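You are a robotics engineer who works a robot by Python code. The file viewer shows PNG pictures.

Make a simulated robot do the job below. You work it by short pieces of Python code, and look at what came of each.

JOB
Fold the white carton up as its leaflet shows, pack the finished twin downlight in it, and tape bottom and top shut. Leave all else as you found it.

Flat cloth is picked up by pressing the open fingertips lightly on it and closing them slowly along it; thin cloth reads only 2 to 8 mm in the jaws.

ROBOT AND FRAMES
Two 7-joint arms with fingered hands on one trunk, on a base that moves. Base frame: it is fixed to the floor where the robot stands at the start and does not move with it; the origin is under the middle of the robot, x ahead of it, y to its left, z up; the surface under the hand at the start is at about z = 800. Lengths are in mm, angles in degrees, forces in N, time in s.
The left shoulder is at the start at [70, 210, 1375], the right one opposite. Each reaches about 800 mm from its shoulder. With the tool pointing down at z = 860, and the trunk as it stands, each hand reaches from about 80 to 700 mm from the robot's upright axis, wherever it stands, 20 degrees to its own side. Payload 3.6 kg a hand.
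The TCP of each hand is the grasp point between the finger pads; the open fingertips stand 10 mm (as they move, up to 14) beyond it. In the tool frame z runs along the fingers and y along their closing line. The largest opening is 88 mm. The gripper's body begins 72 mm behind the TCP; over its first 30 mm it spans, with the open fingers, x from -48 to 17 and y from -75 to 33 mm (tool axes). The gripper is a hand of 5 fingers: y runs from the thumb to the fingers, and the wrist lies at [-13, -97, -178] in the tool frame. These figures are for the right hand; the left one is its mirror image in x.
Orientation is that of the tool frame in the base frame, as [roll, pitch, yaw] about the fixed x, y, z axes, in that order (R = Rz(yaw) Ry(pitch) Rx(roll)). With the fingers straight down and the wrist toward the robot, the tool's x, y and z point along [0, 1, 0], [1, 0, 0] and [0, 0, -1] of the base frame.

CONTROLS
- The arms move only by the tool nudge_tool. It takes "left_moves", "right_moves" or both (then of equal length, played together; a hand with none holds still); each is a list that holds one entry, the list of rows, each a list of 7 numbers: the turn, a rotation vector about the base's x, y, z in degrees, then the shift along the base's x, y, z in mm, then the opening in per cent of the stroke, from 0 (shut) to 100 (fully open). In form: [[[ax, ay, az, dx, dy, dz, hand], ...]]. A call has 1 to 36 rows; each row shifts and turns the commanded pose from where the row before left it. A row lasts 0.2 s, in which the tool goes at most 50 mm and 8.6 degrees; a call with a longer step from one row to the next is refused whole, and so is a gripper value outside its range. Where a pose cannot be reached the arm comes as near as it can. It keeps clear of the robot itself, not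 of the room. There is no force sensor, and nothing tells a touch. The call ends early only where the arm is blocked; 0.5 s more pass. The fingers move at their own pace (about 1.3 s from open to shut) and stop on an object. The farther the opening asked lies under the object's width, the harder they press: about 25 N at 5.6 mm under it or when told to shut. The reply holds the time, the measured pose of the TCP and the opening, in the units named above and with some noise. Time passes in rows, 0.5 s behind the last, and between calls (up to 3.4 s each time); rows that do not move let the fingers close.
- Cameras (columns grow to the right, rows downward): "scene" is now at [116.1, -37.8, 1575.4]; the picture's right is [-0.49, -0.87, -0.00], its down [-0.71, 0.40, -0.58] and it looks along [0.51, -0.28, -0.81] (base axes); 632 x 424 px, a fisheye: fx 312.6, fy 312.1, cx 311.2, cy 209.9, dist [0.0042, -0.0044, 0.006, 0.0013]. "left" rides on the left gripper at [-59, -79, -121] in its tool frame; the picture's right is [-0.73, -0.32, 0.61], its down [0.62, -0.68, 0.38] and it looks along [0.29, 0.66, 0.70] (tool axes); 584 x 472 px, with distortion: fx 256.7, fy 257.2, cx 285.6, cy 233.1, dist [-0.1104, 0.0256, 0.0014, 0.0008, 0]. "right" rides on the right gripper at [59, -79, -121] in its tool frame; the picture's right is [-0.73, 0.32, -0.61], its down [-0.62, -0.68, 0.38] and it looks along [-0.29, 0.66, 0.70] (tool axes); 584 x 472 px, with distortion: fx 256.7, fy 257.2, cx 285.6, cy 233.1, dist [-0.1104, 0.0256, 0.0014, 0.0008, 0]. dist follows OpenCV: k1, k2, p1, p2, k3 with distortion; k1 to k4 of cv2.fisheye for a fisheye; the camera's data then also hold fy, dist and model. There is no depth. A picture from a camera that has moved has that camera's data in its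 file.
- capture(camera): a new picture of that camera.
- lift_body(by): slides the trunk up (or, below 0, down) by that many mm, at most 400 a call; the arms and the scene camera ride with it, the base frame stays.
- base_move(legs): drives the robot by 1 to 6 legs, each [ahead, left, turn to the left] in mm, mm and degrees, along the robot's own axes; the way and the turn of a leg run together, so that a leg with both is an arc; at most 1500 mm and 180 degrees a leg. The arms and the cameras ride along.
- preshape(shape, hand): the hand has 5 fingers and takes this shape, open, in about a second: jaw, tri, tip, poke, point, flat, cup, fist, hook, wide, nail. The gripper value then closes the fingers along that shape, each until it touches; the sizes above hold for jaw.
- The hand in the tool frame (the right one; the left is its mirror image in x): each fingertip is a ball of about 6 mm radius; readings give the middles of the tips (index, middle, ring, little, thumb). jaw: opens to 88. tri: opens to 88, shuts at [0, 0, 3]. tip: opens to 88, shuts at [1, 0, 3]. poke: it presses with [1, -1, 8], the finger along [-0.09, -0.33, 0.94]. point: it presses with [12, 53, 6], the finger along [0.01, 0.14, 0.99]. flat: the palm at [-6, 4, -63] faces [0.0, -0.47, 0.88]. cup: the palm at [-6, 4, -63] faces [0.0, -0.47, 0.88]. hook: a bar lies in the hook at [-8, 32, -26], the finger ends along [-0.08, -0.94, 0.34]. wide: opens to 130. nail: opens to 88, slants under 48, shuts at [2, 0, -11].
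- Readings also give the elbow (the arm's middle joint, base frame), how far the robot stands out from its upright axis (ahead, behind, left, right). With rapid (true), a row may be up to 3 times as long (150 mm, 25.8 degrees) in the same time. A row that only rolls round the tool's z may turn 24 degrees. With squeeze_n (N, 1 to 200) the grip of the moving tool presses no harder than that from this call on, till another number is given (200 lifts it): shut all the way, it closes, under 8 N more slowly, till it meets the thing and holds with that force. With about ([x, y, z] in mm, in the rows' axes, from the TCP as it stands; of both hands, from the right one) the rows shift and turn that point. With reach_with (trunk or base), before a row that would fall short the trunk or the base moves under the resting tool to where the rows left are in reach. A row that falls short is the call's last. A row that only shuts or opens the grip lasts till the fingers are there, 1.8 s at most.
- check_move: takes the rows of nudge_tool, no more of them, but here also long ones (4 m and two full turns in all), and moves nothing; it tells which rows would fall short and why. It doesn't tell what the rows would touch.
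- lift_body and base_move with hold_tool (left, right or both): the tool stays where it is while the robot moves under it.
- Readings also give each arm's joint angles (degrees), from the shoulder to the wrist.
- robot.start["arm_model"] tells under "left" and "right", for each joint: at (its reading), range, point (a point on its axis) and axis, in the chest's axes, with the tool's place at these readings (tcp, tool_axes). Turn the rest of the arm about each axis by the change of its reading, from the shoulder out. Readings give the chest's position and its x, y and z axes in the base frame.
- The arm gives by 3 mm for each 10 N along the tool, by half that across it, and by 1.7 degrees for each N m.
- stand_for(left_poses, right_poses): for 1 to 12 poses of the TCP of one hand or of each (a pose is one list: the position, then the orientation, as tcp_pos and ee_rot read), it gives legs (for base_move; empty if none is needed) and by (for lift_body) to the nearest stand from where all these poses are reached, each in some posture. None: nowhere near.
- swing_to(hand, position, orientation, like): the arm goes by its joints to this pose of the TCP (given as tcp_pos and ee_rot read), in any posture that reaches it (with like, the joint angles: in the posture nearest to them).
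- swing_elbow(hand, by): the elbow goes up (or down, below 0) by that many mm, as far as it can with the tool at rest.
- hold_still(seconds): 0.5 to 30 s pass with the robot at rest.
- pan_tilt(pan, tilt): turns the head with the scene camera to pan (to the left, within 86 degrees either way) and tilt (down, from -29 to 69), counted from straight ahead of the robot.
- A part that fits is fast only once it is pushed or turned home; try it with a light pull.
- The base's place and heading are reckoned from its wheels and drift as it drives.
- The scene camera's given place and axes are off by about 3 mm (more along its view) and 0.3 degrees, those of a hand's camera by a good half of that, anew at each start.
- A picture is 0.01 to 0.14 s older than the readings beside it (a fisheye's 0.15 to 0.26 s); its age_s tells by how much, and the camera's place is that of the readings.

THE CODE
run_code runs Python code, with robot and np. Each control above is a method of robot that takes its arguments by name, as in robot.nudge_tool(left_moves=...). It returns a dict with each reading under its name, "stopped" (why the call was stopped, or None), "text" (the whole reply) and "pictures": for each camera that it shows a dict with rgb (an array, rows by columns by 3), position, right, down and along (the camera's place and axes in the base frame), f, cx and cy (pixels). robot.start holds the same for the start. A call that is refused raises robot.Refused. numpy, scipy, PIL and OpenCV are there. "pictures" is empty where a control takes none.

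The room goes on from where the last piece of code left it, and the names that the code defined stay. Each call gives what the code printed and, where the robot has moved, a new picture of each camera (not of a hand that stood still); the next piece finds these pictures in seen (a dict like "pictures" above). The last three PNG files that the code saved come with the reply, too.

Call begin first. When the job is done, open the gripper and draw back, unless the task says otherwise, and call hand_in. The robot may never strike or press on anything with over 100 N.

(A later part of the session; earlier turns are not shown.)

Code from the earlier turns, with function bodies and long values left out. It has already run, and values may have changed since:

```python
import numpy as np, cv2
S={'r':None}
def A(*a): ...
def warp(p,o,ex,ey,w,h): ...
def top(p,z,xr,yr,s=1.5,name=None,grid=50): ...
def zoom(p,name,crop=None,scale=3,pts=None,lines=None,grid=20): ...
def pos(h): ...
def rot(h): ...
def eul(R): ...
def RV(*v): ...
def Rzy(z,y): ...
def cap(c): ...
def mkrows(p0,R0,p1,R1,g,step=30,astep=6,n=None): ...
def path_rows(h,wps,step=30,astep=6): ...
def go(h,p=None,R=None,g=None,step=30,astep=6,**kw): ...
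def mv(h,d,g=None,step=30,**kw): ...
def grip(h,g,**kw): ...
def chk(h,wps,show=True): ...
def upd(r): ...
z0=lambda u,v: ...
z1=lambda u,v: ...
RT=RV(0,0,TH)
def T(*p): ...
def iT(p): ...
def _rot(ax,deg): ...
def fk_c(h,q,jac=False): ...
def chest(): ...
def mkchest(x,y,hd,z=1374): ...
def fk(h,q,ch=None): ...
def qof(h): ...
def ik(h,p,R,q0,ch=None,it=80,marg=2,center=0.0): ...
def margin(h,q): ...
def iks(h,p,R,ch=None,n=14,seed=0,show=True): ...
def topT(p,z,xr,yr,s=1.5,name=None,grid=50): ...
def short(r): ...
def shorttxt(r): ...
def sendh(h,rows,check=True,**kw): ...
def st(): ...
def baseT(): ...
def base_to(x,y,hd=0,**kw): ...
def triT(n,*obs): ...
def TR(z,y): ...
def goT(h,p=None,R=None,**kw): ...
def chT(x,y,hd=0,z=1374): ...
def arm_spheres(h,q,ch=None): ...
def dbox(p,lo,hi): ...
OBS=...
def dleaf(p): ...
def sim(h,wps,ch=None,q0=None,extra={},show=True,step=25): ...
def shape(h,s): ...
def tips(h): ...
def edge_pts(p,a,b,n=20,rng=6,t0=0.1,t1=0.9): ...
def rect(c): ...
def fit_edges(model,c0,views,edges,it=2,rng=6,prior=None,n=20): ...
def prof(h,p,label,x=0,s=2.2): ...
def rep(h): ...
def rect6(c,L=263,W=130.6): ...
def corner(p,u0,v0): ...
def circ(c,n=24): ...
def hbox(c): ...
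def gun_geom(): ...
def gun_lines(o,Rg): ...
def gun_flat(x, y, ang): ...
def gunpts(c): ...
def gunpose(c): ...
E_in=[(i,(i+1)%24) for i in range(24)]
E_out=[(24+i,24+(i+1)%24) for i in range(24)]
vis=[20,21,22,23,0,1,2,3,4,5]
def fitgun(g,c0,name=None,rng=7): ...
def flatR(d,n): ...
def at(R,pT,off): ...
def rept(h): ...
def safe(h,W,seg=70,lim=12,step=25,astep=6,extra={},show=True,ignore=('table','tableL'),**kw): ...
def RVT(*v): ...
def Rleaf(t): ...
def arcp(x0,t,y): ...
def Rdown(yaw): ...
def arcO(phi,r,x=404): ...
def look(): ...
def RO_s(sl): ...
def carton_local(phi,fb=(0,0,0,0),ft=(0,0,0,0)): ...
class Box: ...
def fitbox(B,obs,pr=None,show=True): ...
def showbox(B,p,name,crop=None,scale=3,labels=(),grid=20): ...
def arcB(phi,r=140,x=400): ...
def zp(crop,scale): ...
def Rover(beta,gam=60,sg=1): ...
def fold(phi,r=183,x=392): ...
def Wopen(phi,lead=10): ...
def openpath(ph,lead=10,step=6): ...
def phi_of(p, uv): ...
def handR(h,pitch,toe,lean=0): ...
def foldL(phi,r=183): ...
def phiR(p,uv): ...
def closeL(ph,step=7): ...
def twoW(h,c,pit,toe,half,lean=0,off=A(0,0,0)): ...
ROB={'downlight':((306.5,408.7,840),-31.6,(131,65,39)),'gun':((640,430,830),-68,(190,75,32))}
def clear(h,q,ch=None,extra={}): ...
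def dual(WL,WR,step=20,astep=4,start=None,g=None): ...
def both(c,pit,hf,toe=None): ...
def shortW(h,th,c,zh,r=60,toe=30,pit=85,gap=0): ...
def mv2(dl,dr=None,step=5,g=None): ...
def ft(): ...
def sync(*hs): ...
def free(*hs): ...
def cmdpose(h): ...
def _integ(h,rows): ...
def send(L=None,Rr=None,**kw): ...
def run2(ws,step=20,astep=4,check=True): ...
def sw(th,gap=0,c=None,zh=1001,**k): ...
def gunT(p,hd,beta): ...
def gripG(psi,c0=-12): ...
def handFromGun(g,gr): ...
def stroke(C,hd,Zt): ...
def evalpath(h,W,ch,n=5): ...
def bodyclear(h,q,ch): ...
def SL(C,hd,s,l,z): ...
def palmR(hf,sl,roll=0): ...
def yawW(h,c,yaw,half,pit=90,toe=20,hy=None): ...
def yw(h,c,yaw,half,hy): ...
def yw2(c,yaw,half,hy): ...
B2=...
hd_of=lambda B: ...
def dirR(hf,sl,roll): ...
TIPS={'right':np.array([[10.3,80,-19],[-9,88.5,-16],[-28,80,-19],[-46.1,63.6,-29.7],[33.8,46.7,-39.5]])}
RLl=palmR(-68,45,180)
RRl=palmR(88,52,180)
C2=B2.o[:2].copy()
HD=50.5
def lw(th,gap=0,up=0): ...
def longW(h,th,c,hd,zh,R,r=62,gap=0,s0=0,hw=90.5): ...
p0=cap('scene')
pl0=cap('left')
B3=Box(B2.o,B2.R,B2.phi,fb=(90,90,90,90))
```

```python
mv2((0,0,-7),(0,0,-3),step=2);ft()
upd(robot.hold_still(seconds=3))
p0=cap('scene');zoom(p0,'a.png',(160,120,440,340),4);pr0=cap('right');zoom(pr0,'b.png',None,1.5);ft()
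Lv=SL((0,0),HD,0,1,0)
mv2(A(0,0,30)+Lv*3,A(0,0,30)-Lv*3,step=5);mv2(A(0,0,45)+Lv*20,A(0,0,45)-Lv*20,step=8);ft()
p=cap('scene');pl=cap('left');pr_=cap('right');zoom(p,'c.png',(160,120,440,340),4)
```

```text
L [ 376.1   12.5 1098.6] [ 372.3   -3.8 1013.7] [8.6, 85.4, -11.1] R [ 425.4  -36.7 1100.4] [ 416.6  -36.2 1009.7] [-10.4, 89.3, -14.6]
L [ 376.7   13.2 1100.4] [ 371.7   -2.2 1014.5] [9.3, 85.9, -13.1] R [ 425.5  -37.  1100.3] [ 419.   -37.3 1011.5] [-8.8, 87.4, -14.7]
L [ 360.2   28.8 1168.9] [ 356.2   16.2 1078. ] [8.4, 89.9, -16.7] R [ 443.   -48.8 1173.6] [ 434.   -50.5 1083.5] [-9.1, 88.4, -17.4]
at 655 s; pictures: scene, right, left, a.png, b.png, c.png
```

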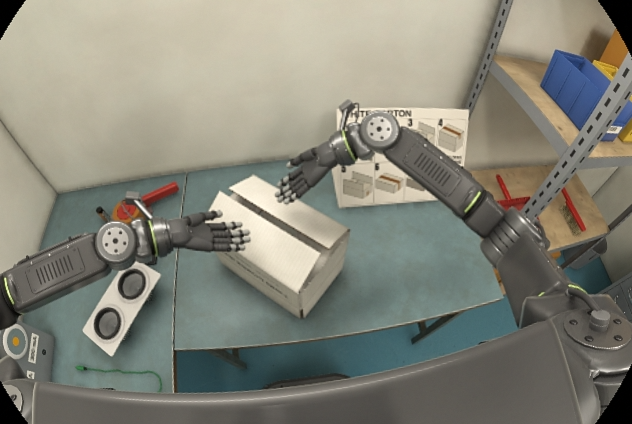

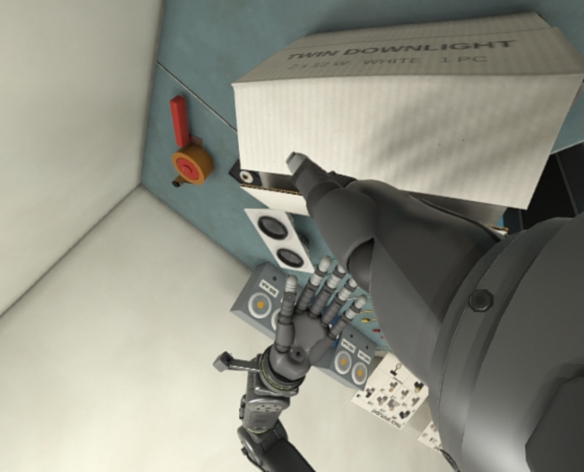

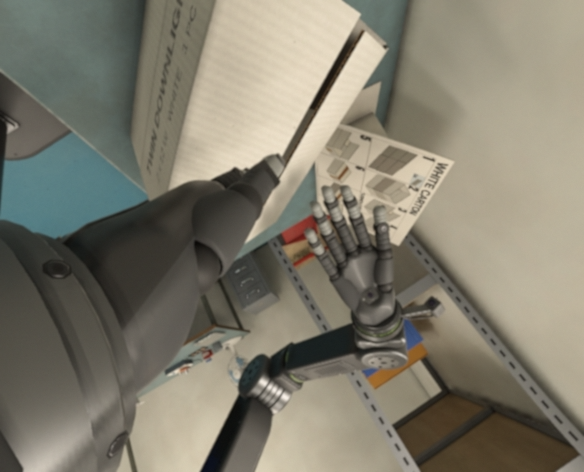

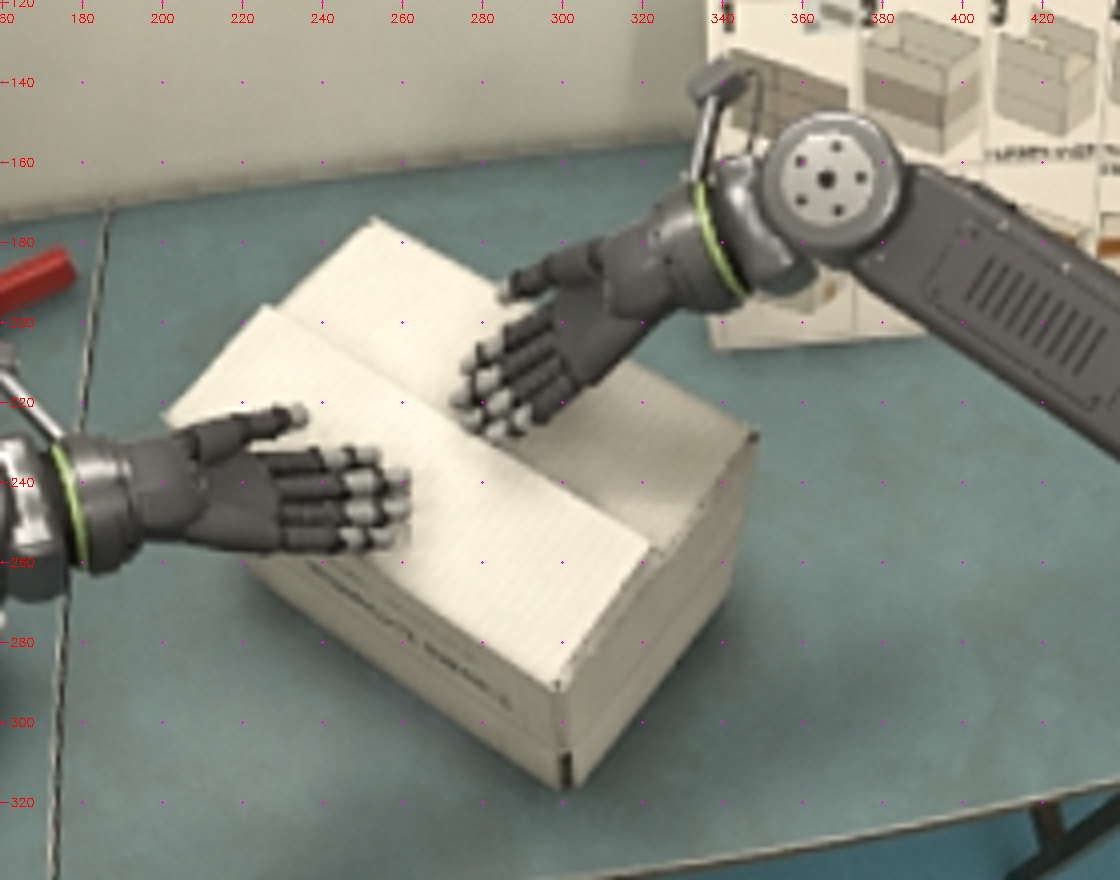

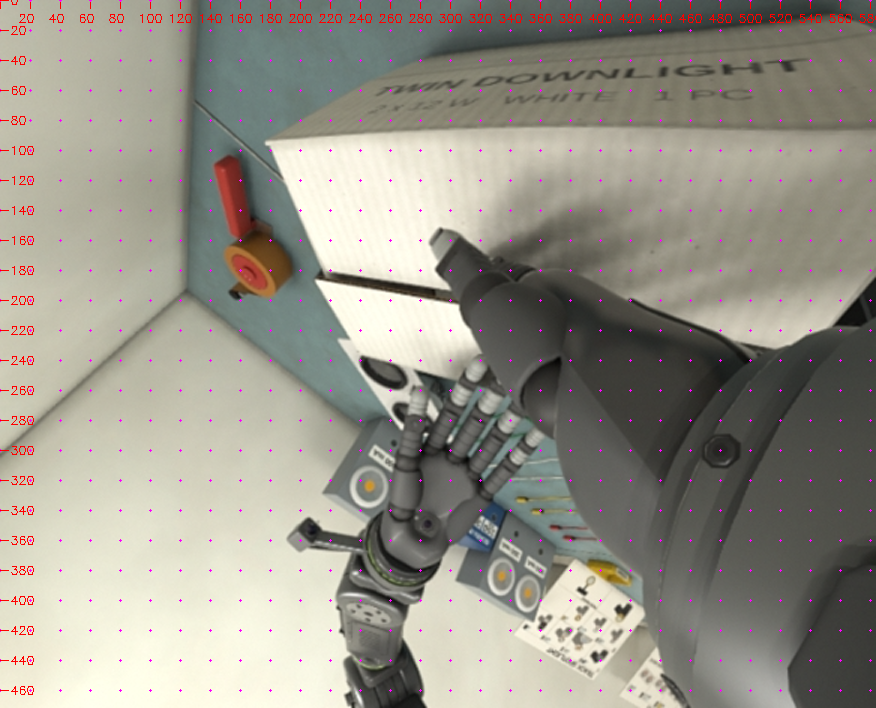

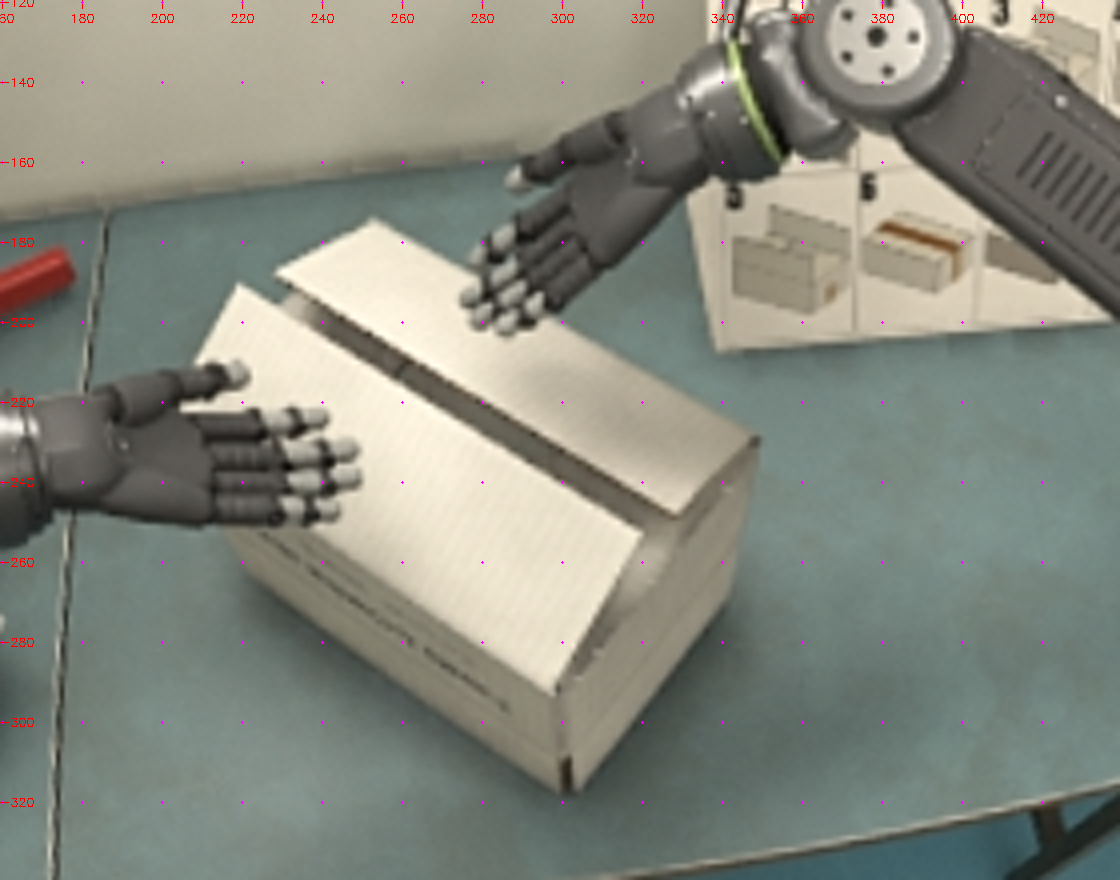

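```python
free();mv2((-20,90,40),(-30,-110,40),step=25)
def gunflatT(x,y,ang,z=831):
    a=A(np.cos(np.radians(ang)),np.sin(np.radians(ang)),0);c=A(0,0,-1);Rg=np.stack([a,np.cross(c,a),c],1)
    return A(x,y,z)-Rg@A(106.7,59.6,0),Rg
for bx,by,cz in((80,-10,1380),(80,-10,1280),(40,-10,1280)):
    ch=chT(bx,by,0,cz)
    for psi in(35,50):
        w=handFromGun(gunflatT(630,457,-68),gripG(psi,0));print(bx,by,cz,psi);iks('left',T(*w[0]),w[1],ch,n=10)
print('placed')
for bx,by,cz in((40,-10,1300),(-60,-80,1300),(-125,-115,1270)):
    ch=chT(bx,by,0,cz)
    for ang in(-25,0):
      for psi in(270,35):
        w=handFromGun(gunflatT(590,215,ang),gripG(psi,0));qs=iks('left',T(*w[0]),w[1],ch,n=8,show=False);print(bx,by,cz,ang,psi,[(np.round(q).astype(int).tolist(),round(margin('left',q))) for q in qs[:2]])
st()
```

```text
80 -10 1380 35
80 -10 1380 50
80 -10 1280 35
80 -10 1280 50
40 -10 1280 35
40 -10 1280 50
placed
40 -10 1300 -25 270 [([74, 21, -124, 70, -126, 71, -43], 10), ([22, -14, 7, 70, -49, -75, 68], 6)]
40 -10 1300 -25 35 [([57, 41, -91, 63, -64, 33, 117], 48), ([43, 39, -63, 63, -86, 45, 122], 36)]
40 -10 1300 0 270 [([73, 13, -125, 54, -107, 77, -35], 4), ([72, 14, -122, 54, 70, -79, 145], 2)]
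40 -10 1300 0 35 [([25, 33, -34, 75, 54, -48, -22], 33), ([19, 24, -18, 75, -134, 56, 149], 23)]
-60 -80 1300 -25 270 []
-60 -80 1300 -25 35 []
-60 -80 1300 0 270 []
-60 -80 1300 0 35 []
-125 -115 1270 -25 270 []
-125 -115 1270 -25 35 []
-125 -115 1270 0 270 []
-125 -115 1270 0 35 []
left T [ 339.5  117.9 1209.1] z [ 0.35 -0.89  0.29] y [ 0.11 -0.27 -0.96] open 0.1 flat q [ 39  85 -65 125 153 -25  90] elbT [  27.  457. 1351.]
right T [ 412.3 -160.  1214.7] z [0.04 0.98 0.17] y [ 0.01  0.17 -0.99] open 0.0 flat q [ 39  51 -40 101 114 -64 119] elbT [ 133. -491. 1238.]
baseT [-84.03 -55.24] hd 0.4 chest z 1384.9 t 657.0
at 657 s; pictures: scene, right, left
```

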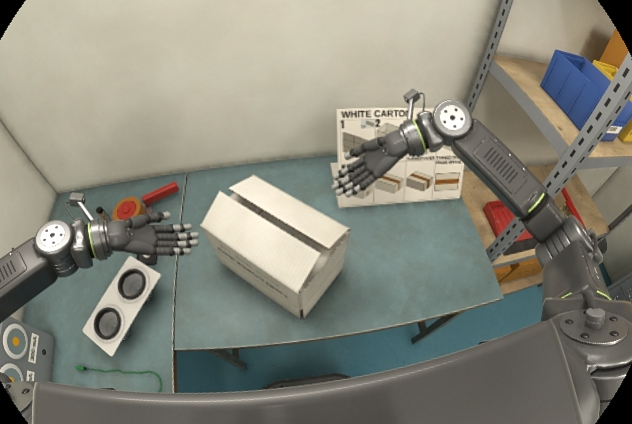

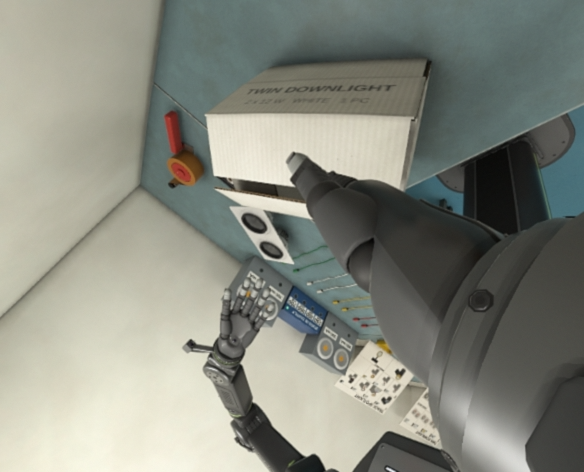

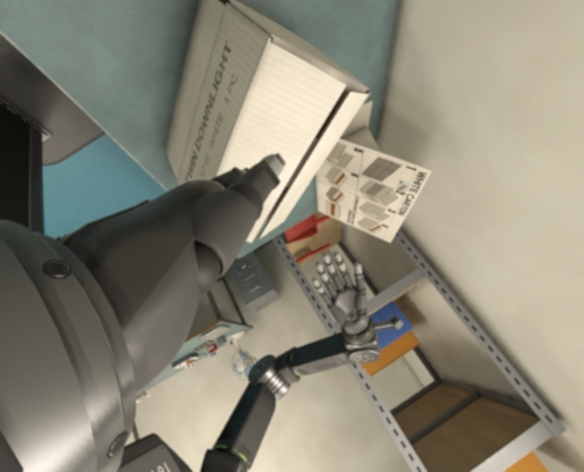

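```python
ch=chT(65,-15,0,1290)
g0=gunflatT(630,457,-68);g1=gunflatT(590,225,-15)
def up(w,dz): return (np.array(w[0])+A(0,0,dz),w[1])
w0=handFromGun(g0,gripG(285,0));w1=handFromGun(g1,gripG(285,0));w2=handFromGun(g1,gripG(35,0))
qs=iks('left',T(*w0[0]),w0[1],ch,n=12)
OBS['carton']=((245,-195,800),(570,140,1050))
ROB['carton']=((407,-28,925),50.5,(143,93,125));del OBS['carton']
for q in qs[:2]:
    print('--');sim('left',[w0,up(w0,80),up(w1,80),w1,up(w1,80),up(w2,80),w2],ch,q)
```

```text
[ 38  53 -58  57  63 -29  12] m 52 elbT [ 272.  427. 1139.] wristT [ 532.  458. 1009.]
[ 23  31   1  57  37 -49 -14] m 32 elbT [ 262.  357. 1061.] wristT [ 532.  458. 1009.]
[ 25  23  18  57  26 -53 -24] m 28 elbT [ 275.  323. 1048.] wristT [ 532.  458. 1009.]
[ 70   4 120  57 139  46  89] m 25 elbT [ 413.  246. 1172.] wristT [ 532.  458. 1009.]
[ 34   8  48  57   6 -58 -45] m 23 elbT [ 318.  264. 1053.] wristT [ 532.  458. 1009.]
[  63   55 -105   57 -102   14 -154] m 18 elbT [ 305.  433. 1192.] wristT [ 532.  458. 1009.]
[  24   26   11   57 -149   52  160] m 12 elbT [ 269.  337. 1052.] wristT [ 532.  458. 1009.]
--
[630 457 831] q [ 38  53 -58  57  63 -29  12] err 0.0 m 52 elb [ 272  427 1139] clr (-4, 'gun', 'hand')
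[630 457 911] q [ 41  62 -56  72  61 -38  20] err 0.0 m 43 elb [ 253  458 1177] clr (16, 'gun', 'hand')
[590 225 911] q [  88   33 -125   95   54  -79  137] err 0.0 m 2 elb [ 402  345 1262] clr (33, 'carton', 'hand')
[590 225 831] q [  77   27 -127   82   49  -71  139] err 0.0 m 4 elb [ 405  318 1211] clr (22, 'gun', 'hand')
[590 225 911] q [  88   33 -125   95   54  -79  137] err 0.0 m 2 elb [ 402  345 1262] clr (23, 'carton', 'hand')
[590 225 911] q [  87   53 -124   90  111  -19  -32] err 0.0 m 2 elb [ 335  428 1262] clr (33, 'carton', 'hand')
[590 225 831] q [  70   48 -114   77  119  -16  -47] err 0.0 m 25 elb [ 340  407 1201] clr (11, 'gun', 'hand')
--
[630 457 831] q [ 23  31   1  57  37 -49 -14] err 0.0 m 32 elb [ 262  357 1061] clr (-4, 'gun', 'hand')
[630 457 911] q [ 22  36   3  72  36 -62  -7] err 0.0 m 19 elb [ 252  377 1070] clr (16, 'gun', 'hand')
[590 225 911] q [ 17 -21  12  95 -51 -79  44] err 7.0 m 2 elb [ 246   93 1023] clr (-35, 'carton', 'fore')
[590 225 831] q [ 16 -19  14  82 -51 -70  54] err 0.0 m 2 elb [ 241  105 1017] clr (-51, 'carton', 'fore')
[590 225 911] q [ 17 -21  12  95 -51 -79  44] err 7.0 m 2 elb [ 246   93 1023] clr (-51, 'carton', 'fore')
[590 225 911] q [ 19  24  -6  90  52 -79 -44] err 0.0 m 2 elb [ 250  321 1034] clr (-33, 'carton', 'fore')
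[590 225 831] q [ 17  21  -7  77  51 -68 -53] err 0.0 m 5 elb [ 245  305 1024] clr (11, 'gun', 'hand')
at 657 s; pictures: none, as the robot has not moved
```

```python
for xy,ang in(((600,440),-10),((600,440),0)):
    g1=gunflatT(*xy,ang);w1=handFromGun(g1,gripG(285,0));w2=handFromGun(g1,gripG(35,0))
    print('--',ang);sim('left',[w0,up(w0,30),up(w1,30),w1,up(w1,70),up(w2,70),w2],ch,qs[0])
# retract right arm
print(iT(pos('right')))
sim('right',[((300,-330,1220),None)])
```

```text
-- -10
[630 457 831] q [ 38  53 -58  57  63 -29  12] err 0.0 m 52 elb [ 272  427 1139] clr (-4, 'gun', 'hand')
[630 457 861] q [ 39  57 -57  64  61 -32  16] err 0.0 m 49 elb [ 264  441 1154] clr (11, 'gun', 'hand')
[600 440 861] q [ 34  49 -49  75  21 -74  92] err 0.0 m 7 elb [ 272  414 1121] clr (26, 'gun', 'hand')
[600 440 831] q [ 34  46 -50  69  19 -70  92] err 0.0 m 9 elb [ 276  402 1110] clr (-4, 'gun', 'hand')
[600 440 901] q [ 38  53 -51  81  25 -79  92] err 0.0 m 2 elb [ 271  429 1142] clr (19, 'gun', 'hand')
[600 440 901] q [ 43  58 -52  54 110 -56 -71] err 0.0 m 6 elb [ 272  444 1169] clr (66, 'gun', 'hand')
[600 440 831] q [ 43  46 -51  33 112 -56 -85] err 0.0 m 25 elb [ 303  403 1136] clr (-4, 'gun', 'hand')
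-- 0
[630 457 831] q [ 38  53 -58  57  63 -29  12] err 0.0 m 52 elb [ 272  427 1139] clr (-4, 'gun', 'hand')
[630 457 861] q [ 39  57 -57  64  61 -32  16] err 0.0 m 49 elb [ 264  441 1154] clr (11, 'gun', 'hand')
[600 440 861] q [ 41  48 -57  71  25 -79 102] err 0.0 m 2 elb [ 291  408 1131] clr (26, 'gun', 'hand')
[600 440 831] q [ 40  45 -58  65  23 -75 102] err 0.0 m 4 elb [ 296  396 1119] clr (-4, 'gun', 'hand')
[600 440 901] q [ 57  55 -80  78  38 -79 109] err 0.0 m 2 elb [ 303  432 1186] clr (19, 'gun', 'hand')
[600 440 901] q [ 55  64 -79  61 122 -40 -61] err 0.0 m 6 elb [ 267  461 1204] clr (66, 'gun', 'hand')
[600 440 831] q [ 48  54 -75  45 130 -40 -75] err 0.0 m 34 elb [ 289  428 1159] clr (-4, 'gun', 'hand')
[ 412.34 -159.96 1214.7 ]
[ 300 -330 1220] q [  1  95 -23 107 158 -63  76] err 0.0 m 6 elb [  15 -570 1401] clr (116, 'carton', 'hand')
at 657 s; pictures: none, as the robot has not moved
```

```python
safe('right',[((330,-300,1190),None)])
shape('left','wide')
Rw=w0[1];tgt=A(440,380,1090)
q,e=ik('left',T(*tgt),Rw,[41,62,-56,80,61,-38,20]);print(q,e)
sim('left',[((400,300,1180),None),(tgt,Rw)])
r=chk('left',[(T(400,300,1180),None),(T(*tgt),Rw)],show=False);print(shorttxt(r) or 'ok')
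```

```text
right [ 329.9 -299.4 1189.2] q [ 10  77 -24 105 138 -66  91] elb [  31. -564. 1313.] [(150, 'post', 'fore'), (151, 'shelf', 'hand')]
[ 40.94  75.65 -53.01  97.88  56.71 -48.56  35.68] 1.7747270732094364e-05
[ 400  300 1180] q [ 30  79 -49  83 160 -62  77] err 0.0 m 2 elb [  41  454 1324] clr (139, 'carton', 'hand')
[ 440  380 1090] q [ 47  77 -60  98  57 -47  37] err 0.0 m 7 elb [  65  450 1329] clr (205, 'carton', 'hand')
ok
at 662 s; pictures: scene, right, left
```

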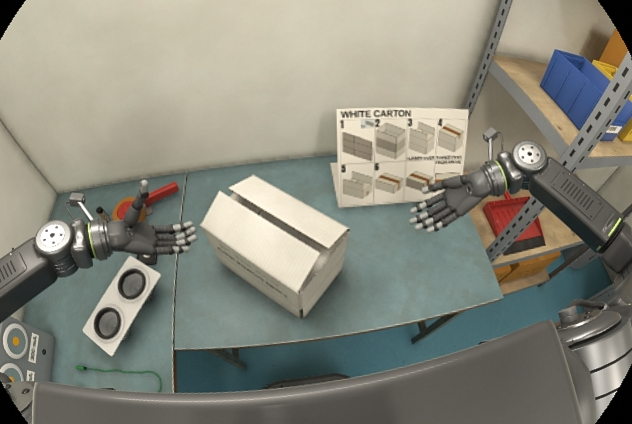

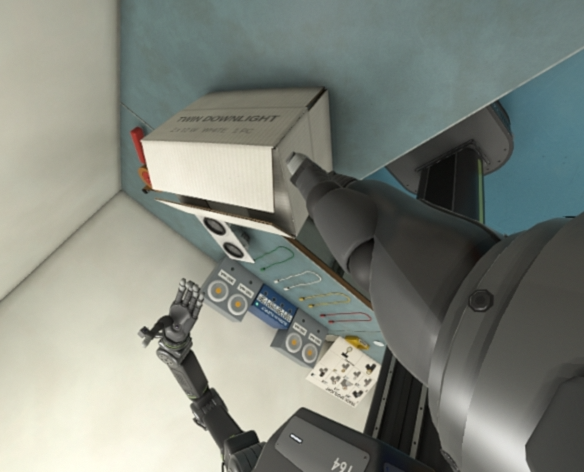

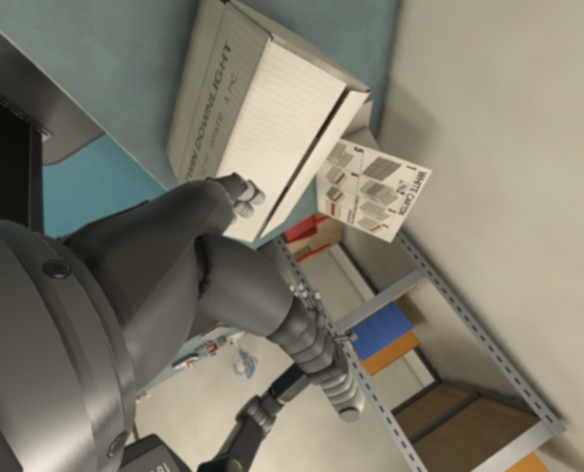

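```python
safe('left',[((400,280,1170),None),(tgt,Rw)])
for h in('left','right'): print(h,clear(h,qof(h),chT(65,-15,0,1290))[:3])
base_to(65,-15,0); upd(robot.lift_body(by=float(1290-S['r']['chest position'][2])))
safe('left',[((600,450,950),Rw)])
st();g=cap('left');zoom(g,'a.png',None,2,lines=gun_lines(*gun_flat(630,457,-68)))
```

```text
left [ 400.9  278.2 1168.4] q [ 36  80 -60  86 163 -58  74] elb [  41.  451. 1332.] [(180, 'carton', 'hand'), (230, 'downlight', 'hand')]
left [ 440.5  379.7 1090.2] q [ 54  78 -69  98  58 -45  38] elb [  63.  450. 1339.] [(223, 'carton', 'cam'), (239, 'downlight', 'hand')]
left [(163, 'gun', 'hand'), (184, 'wall', 'hand'), (198, 'downlight', 'hand')]
right [(106, 'carton', 'hand'), (151, 'post', 'fore'), (151, 'shelf', 'fore')]
left [600.4 449.  948.9] q [ 50  75 -71  87  61 -36  32] elb [ 227.  482. 1229.] [(116, 'gun', 'hand'), (172, 'wall', 'hand')]
left T [600.4 449.  948.9] z [ 0. -0. -1.] y [0.99 0.12 0.  ] open 129.6 wide q [ 50  75 -71  87  61 -36  32] elbT [ 227.  482. 1229.]
right T [ 476.6 -261.8 1094.6] z [0.05 0.98 0.17] y [ 0.01  0.17 -0.99] open 0.0 flat q [ 11  78 -25 105 139 -65  91] elbT [ 177. -526. 1220.]
baseT [ 65.87 -18.64] hd -0.3 chest z 1291.1 t 678.2
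at 678 s; pictures: scene, right, left, a.png
```

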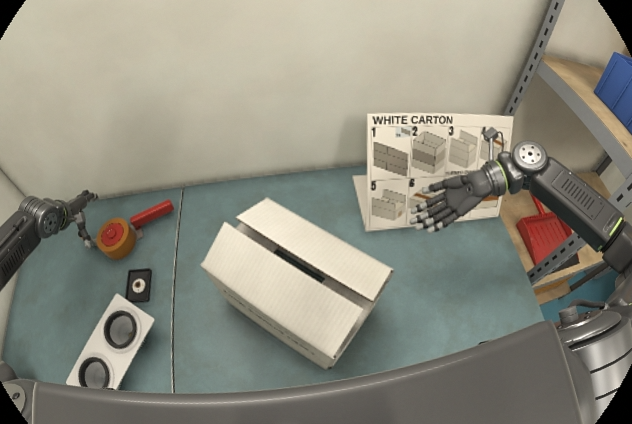

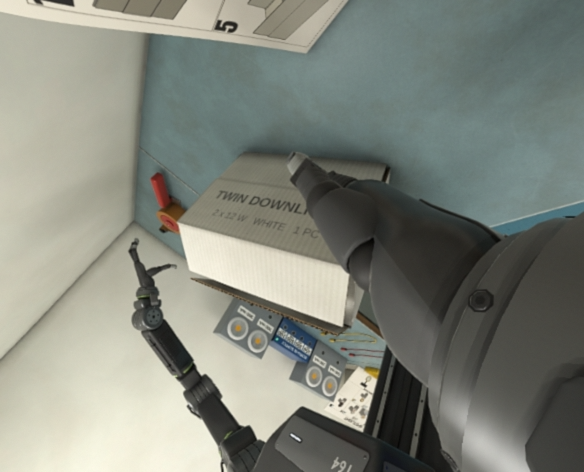

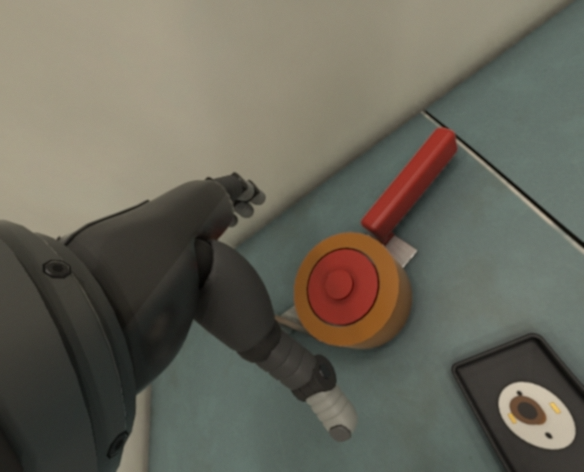

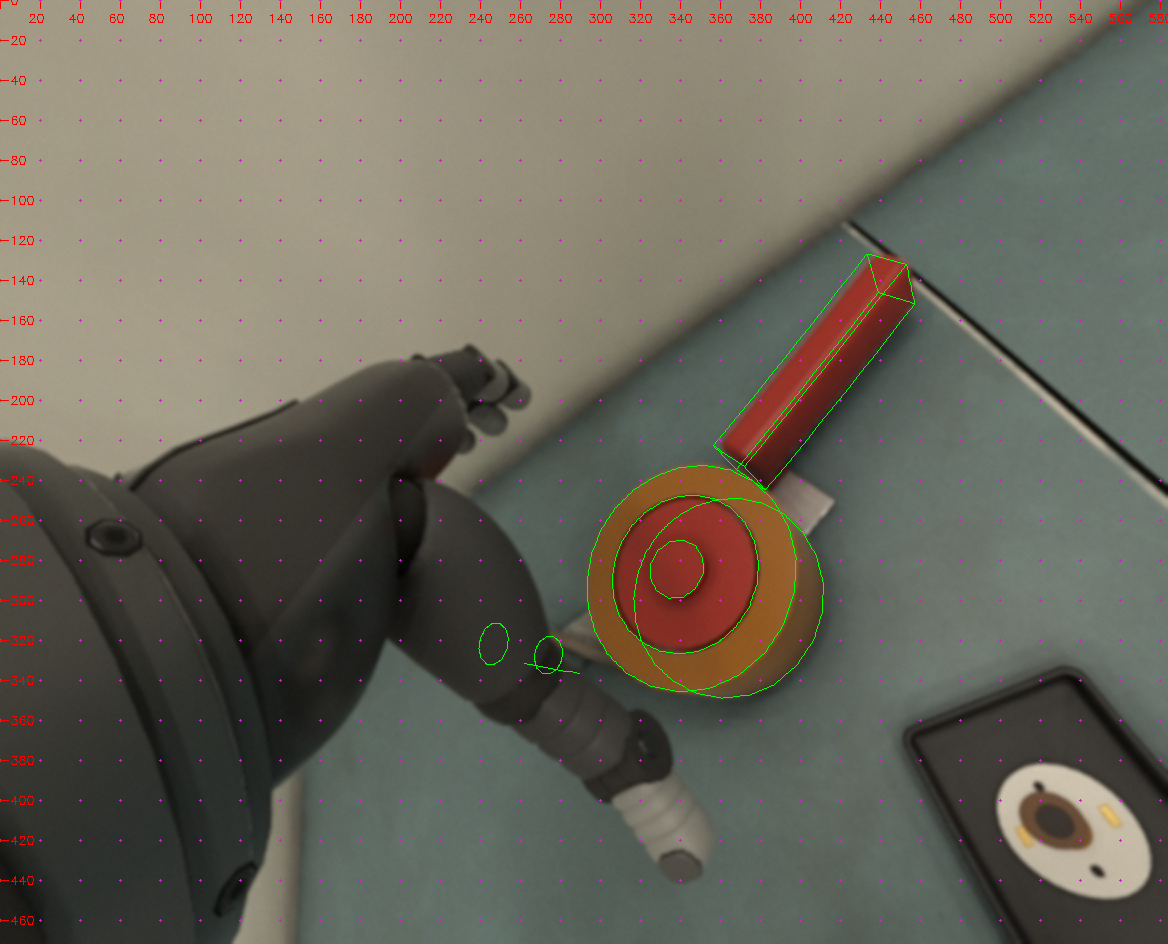

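```python
c=fitgun(g,A(630,457,831,-68,0,0));print(c)
def gripG(psi,c0=-12,off=(4,6)):
    y=A(np.cos(np.radians(psi)),np.sin(np.radians(psi)),0);z=A(0,0,1);R=np.stack([np.cross(y,z),y,z],1)
    return A(106.7,59.6,c0)-R@A(off[0],off[1],0),R
g0=gunflatT(c[0],c[1],c[3]);w0=handFromGun(g0,gripG(282,-4))
goT('left',up(w0,60)[0],w0[1],step=20);goT('left',w0[0],w0[1],step=10)
print(tips('left'))
ga=cap('left');zoom(ga,'a.png',None,1.5)
sync('left');grip('left',0);upd(robot.hold_still(seconds=1));print(S['r']['left_opening'],S['r']['left_fingertips'],iT(pos('left')))
gb=cap('left');zoom(gb,'b.png',None,1.5,lines=gun_lines(*gunpose(c)))
```

```text
fit [630.9 457.5 830.  -67.9  -1.4   1. ] med res 0.2 71
[630.95 457.51 829.98 -67.95  -1.39   0.96]
[[696.17 458.69 847.7 ]
 [694.11 471.64 845.77]
 [692.67 486.3  848.94]
 [684.05 499.42 867.21]
 [555.75 439.06 847.27]]
102.4 [[-5.3, 57.0, -2.8], [10.0, 56.0, 0.2], [22.3, 54.4, -2.6], [36.8, 49.4, -17.6], [-1.3, -59.4, -3.4]] [627.7  452.13 838.1 ]
at 684 s; pictures: scene, left, a.png, b.png
```

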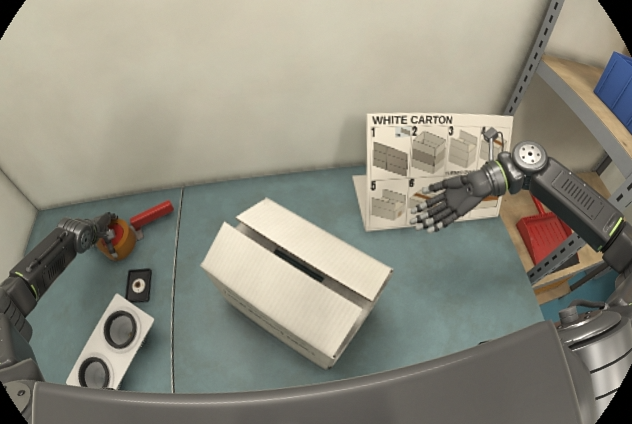

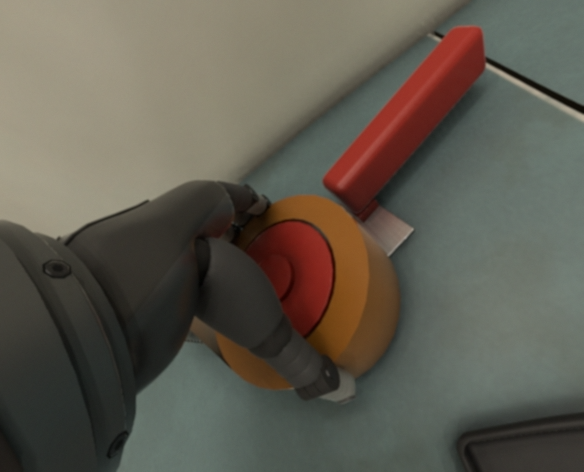

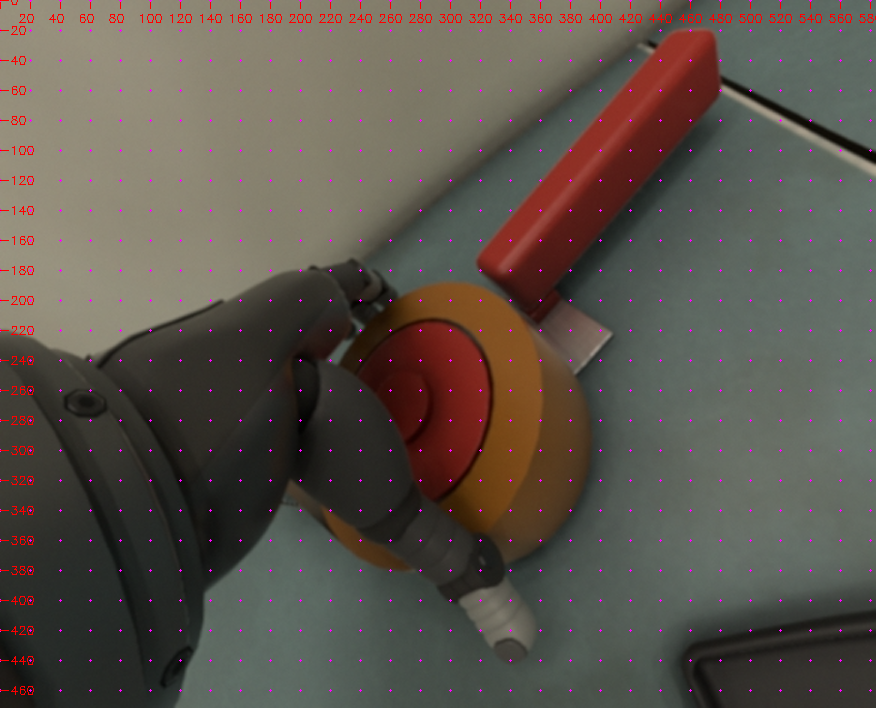

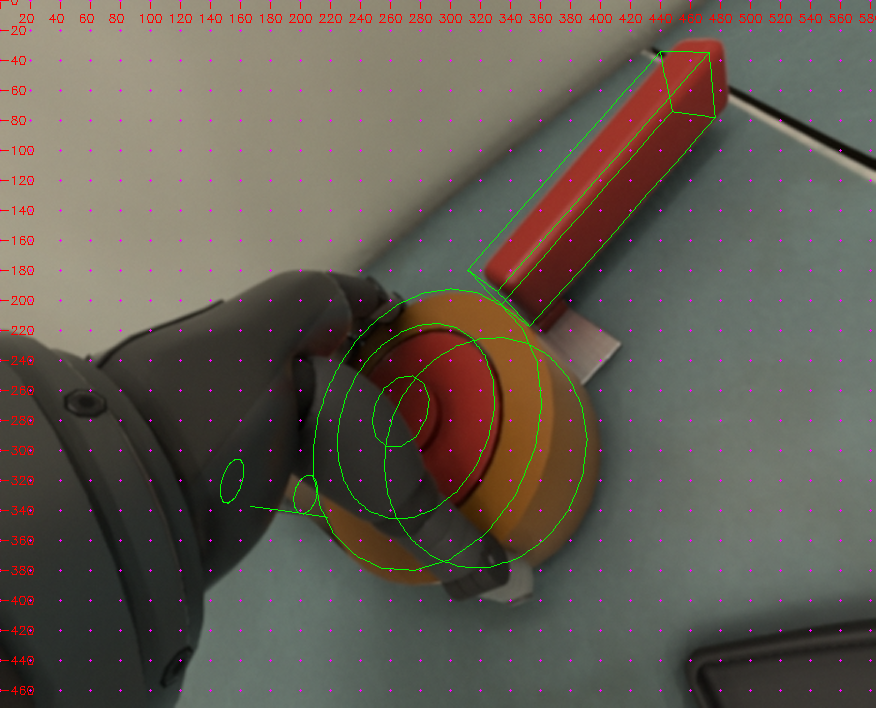

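```python
mv('left',A(0,0,35),step=5);upd(robot.hold_still(seconds=1))
print(S['r']['left_opening'],S['r']['left_fingertips'],iT(pos('left')))
def fitgun_free(g,c0,name=None,rng=9):
    c=fit_edges(gunpts,c0,[g],[[E_in[i] for i in vis]+[E_out[i] for i in vis[:7]]+[(51,48)]*3+[(53,54)]*3],n=3,rng=rng,it=3,prior=A(0,0,0,0,.1,.1))
    if name: zoom(g,name,None,1.7,lines=gun_lines(*gunpose(c)),grid=0)
    return c
def inhand(c):
    o,Rg=gunpose(c);R=rot('left');return R.T@(o+Rg@A(106.7,59.6,0)-pos('left')),R.T@Rg
ga=cap('left');c1=fitgun_free(ga,A(627,454,857,-67,0,0),'a.png');print(inhand(c1))
sendh('left',[[0,0,3,0,0,0,0]]*7)
gb=cap('left');c2=fitgun_free(gb,c1+A(0,0,0,21,0,0),'b.png');print(inhand(c2))
```

```text
100.3 [[-6.1, 56.1, -2.4], [10.0, 55.6, 0.9], [23.3, 53.4, -1.9], [36.8, 49.4, -17.6], [-1.1, -59.5, -2.6]] [626.37 453.35 869.2 ]
fit [622.2 455.2 863.4 -66.7  -6.2  -1.2] med res 0.33 71
(array([ 2.54, -3.82,  5.83]), array([[-0.97, -0.23,  0.09],
       [ 0.23, -0.97, -0.05],
       [ 0.1 , -0.03,  0.99]]))
fit [620.3 453.7 864.5 -44.   -5.9  -0.6] med res 0.4 73
(array([ 3.31, -4.64,  5.36]), array([[-0.96, -0.26,  0.09],
       [ 0.25, -0.97, -0.04],
       [ 0.1 , -0.02,  0.99]]))
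at 689 s; pictures: scene, left, a.png, b.png
```

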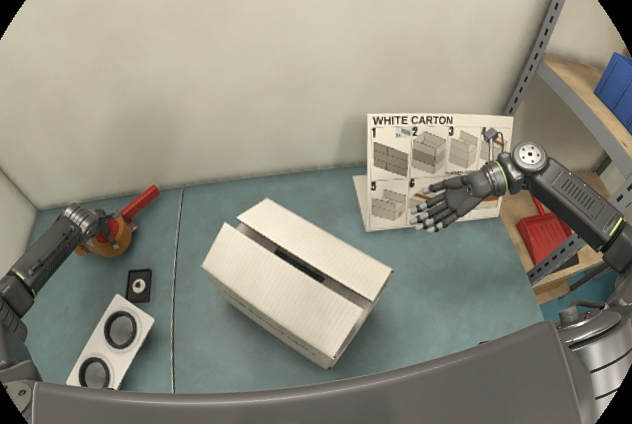

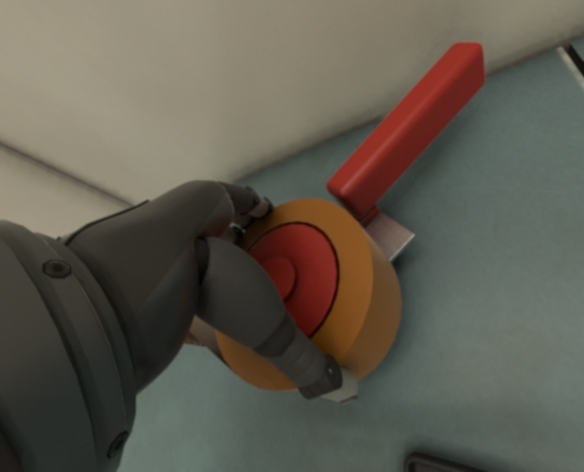

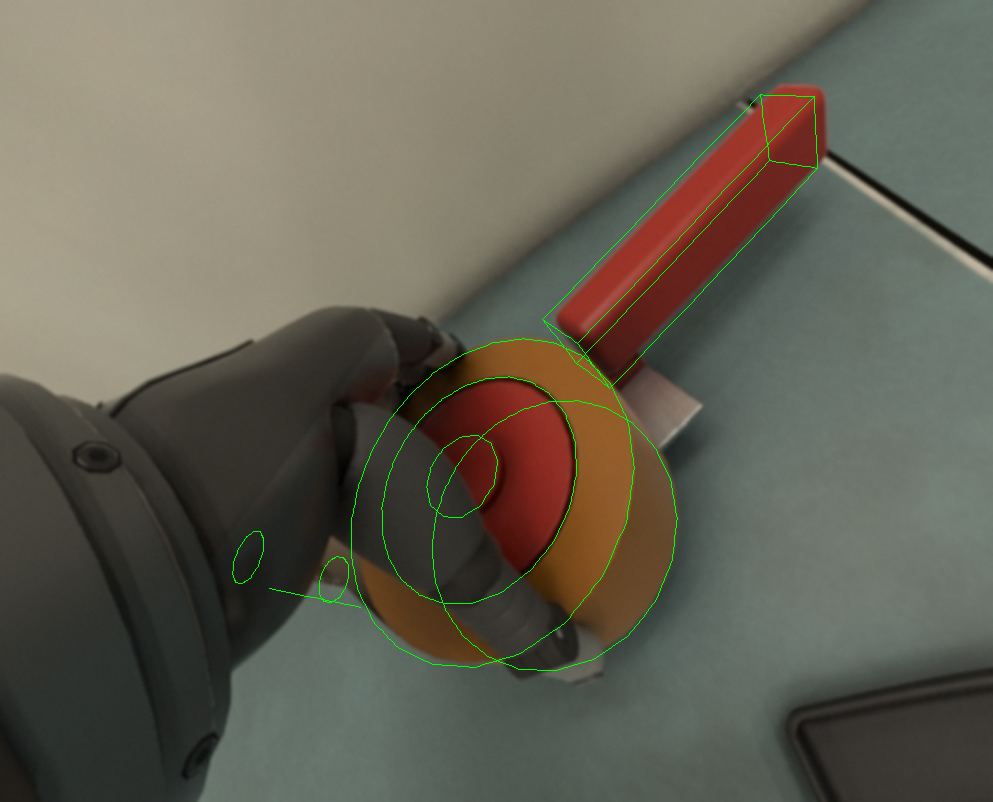

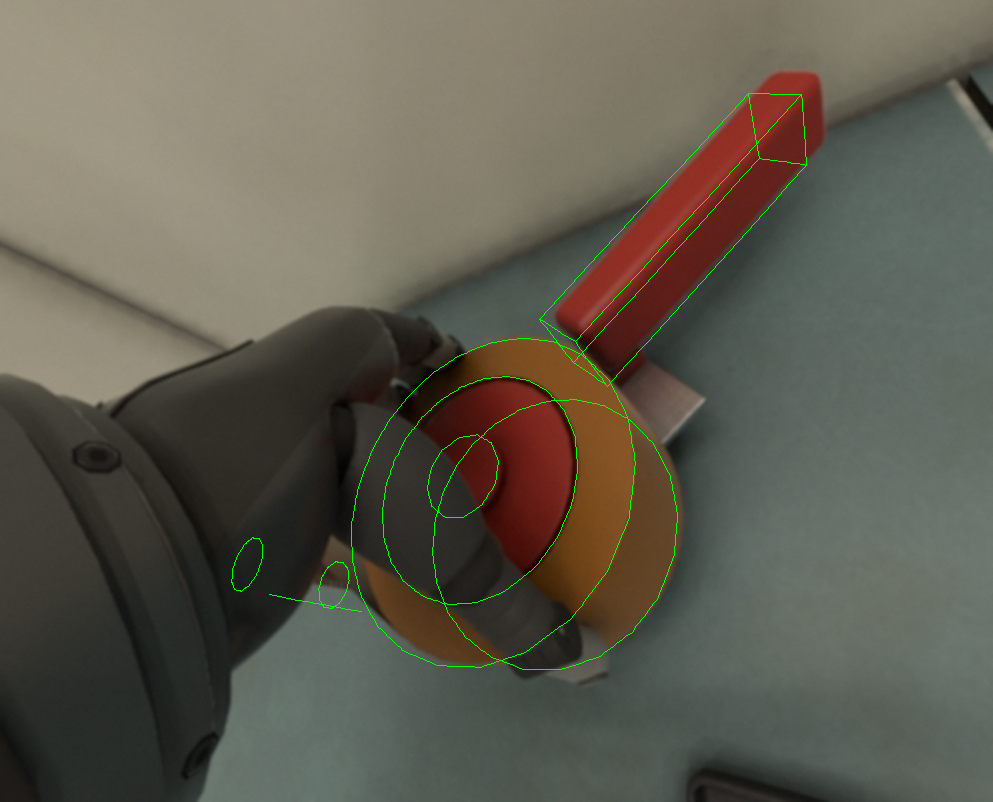

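```python
pc,Rc=cmdpose('left')
Rn=RV(0,0,35)@Rc
off=A(3,-4.5,0)
pn=T(598,455,0)-Rn@off;pn[2]=pc[2]
sendh('left',mkrows(pc,Rc,pn,Rn,0,step=5,astep=3))
print(iT(pos('left')),qof('left'))
gb=cap('left');c2=fitgun_free(gb,A(598,455,862,-10,-7,0),'a.png');print(inhand(c2))
```

```text
[602.74 460.53 869.5 ] [ 42.9  54.7 -62.9  74.1  29.  -70.6  96.4]
fit [599.2 455.4 865.1 -11.2  -3.7  -2.4] med res 0.21 66
(array([ 1.14, -6.18,  4.41]), array([[-0.97, -0.22,  0.05],
       [ 0.22, -0.97, -0.05],
       [ 0.06, -0.04,  1.  ]]))
at 692 s; pictures: scene, left, a.png
```

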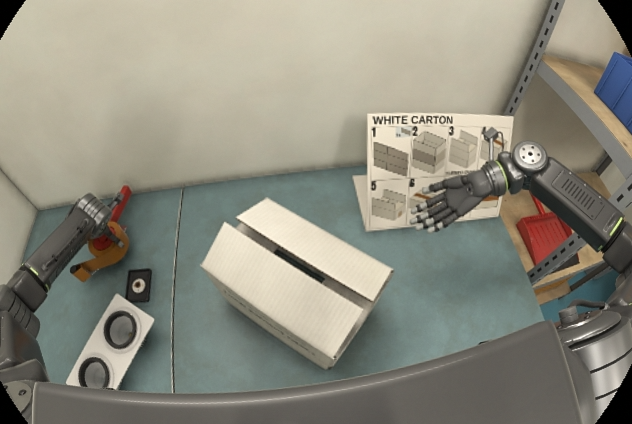

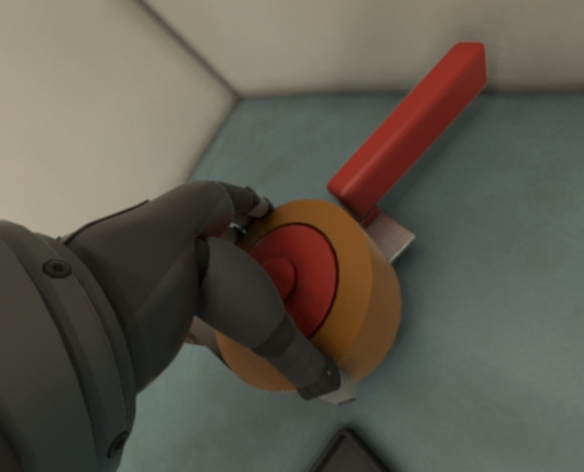

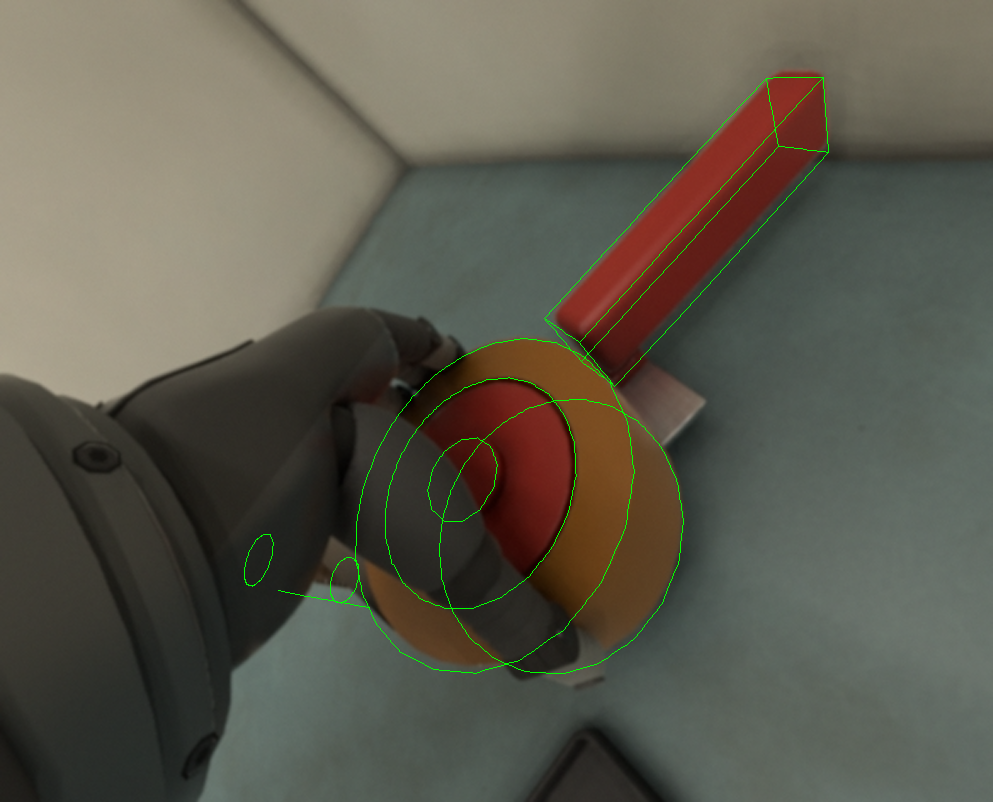

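```python
mv('left',A(0,0,-31),step=4);print(iT(pos('left')))
grip('left',100);free('left')
mv('left',A(0,0,65),step=12)
g=cap('left');c=fitgun(g,A(598,455,830,-11,0,0),'a.png');print(c)
g1=gunflatT(c[0],c[1],c[3]);w2=handFromGun(g1,gripG(35,-4,(3,-2)))
r=chk('left',[(T(*up(w2,80)[0]),w2[1]),(T(*w2[0]),w2[1])],show=False);print(shorttxt(r) or 'ok')
sim('left',[up(w2,80),w2])
```

```text
[603.12 458.98 839.9 ]
fit [600.8 460.2 830.5 -11.8  -0.1  -0.1] med res 0.19 67
[600.75 460.2  830.49 -11.81  -0.1   -0.05]
ok
[600 457 915] q [ 49  60 -61  51 117 -58 -76] err 0.0 m 10 elb [ 279  450 1186] clr (70, 'gun', 'hand')
[600 457 835] q [ 48  46 -58  25 120 -60 -93] err 0.0 m 21 elb [ 322  397 1145] clr (0, 'gun', 'hand')
at 697 s; pictures: scene, left, a.png
```

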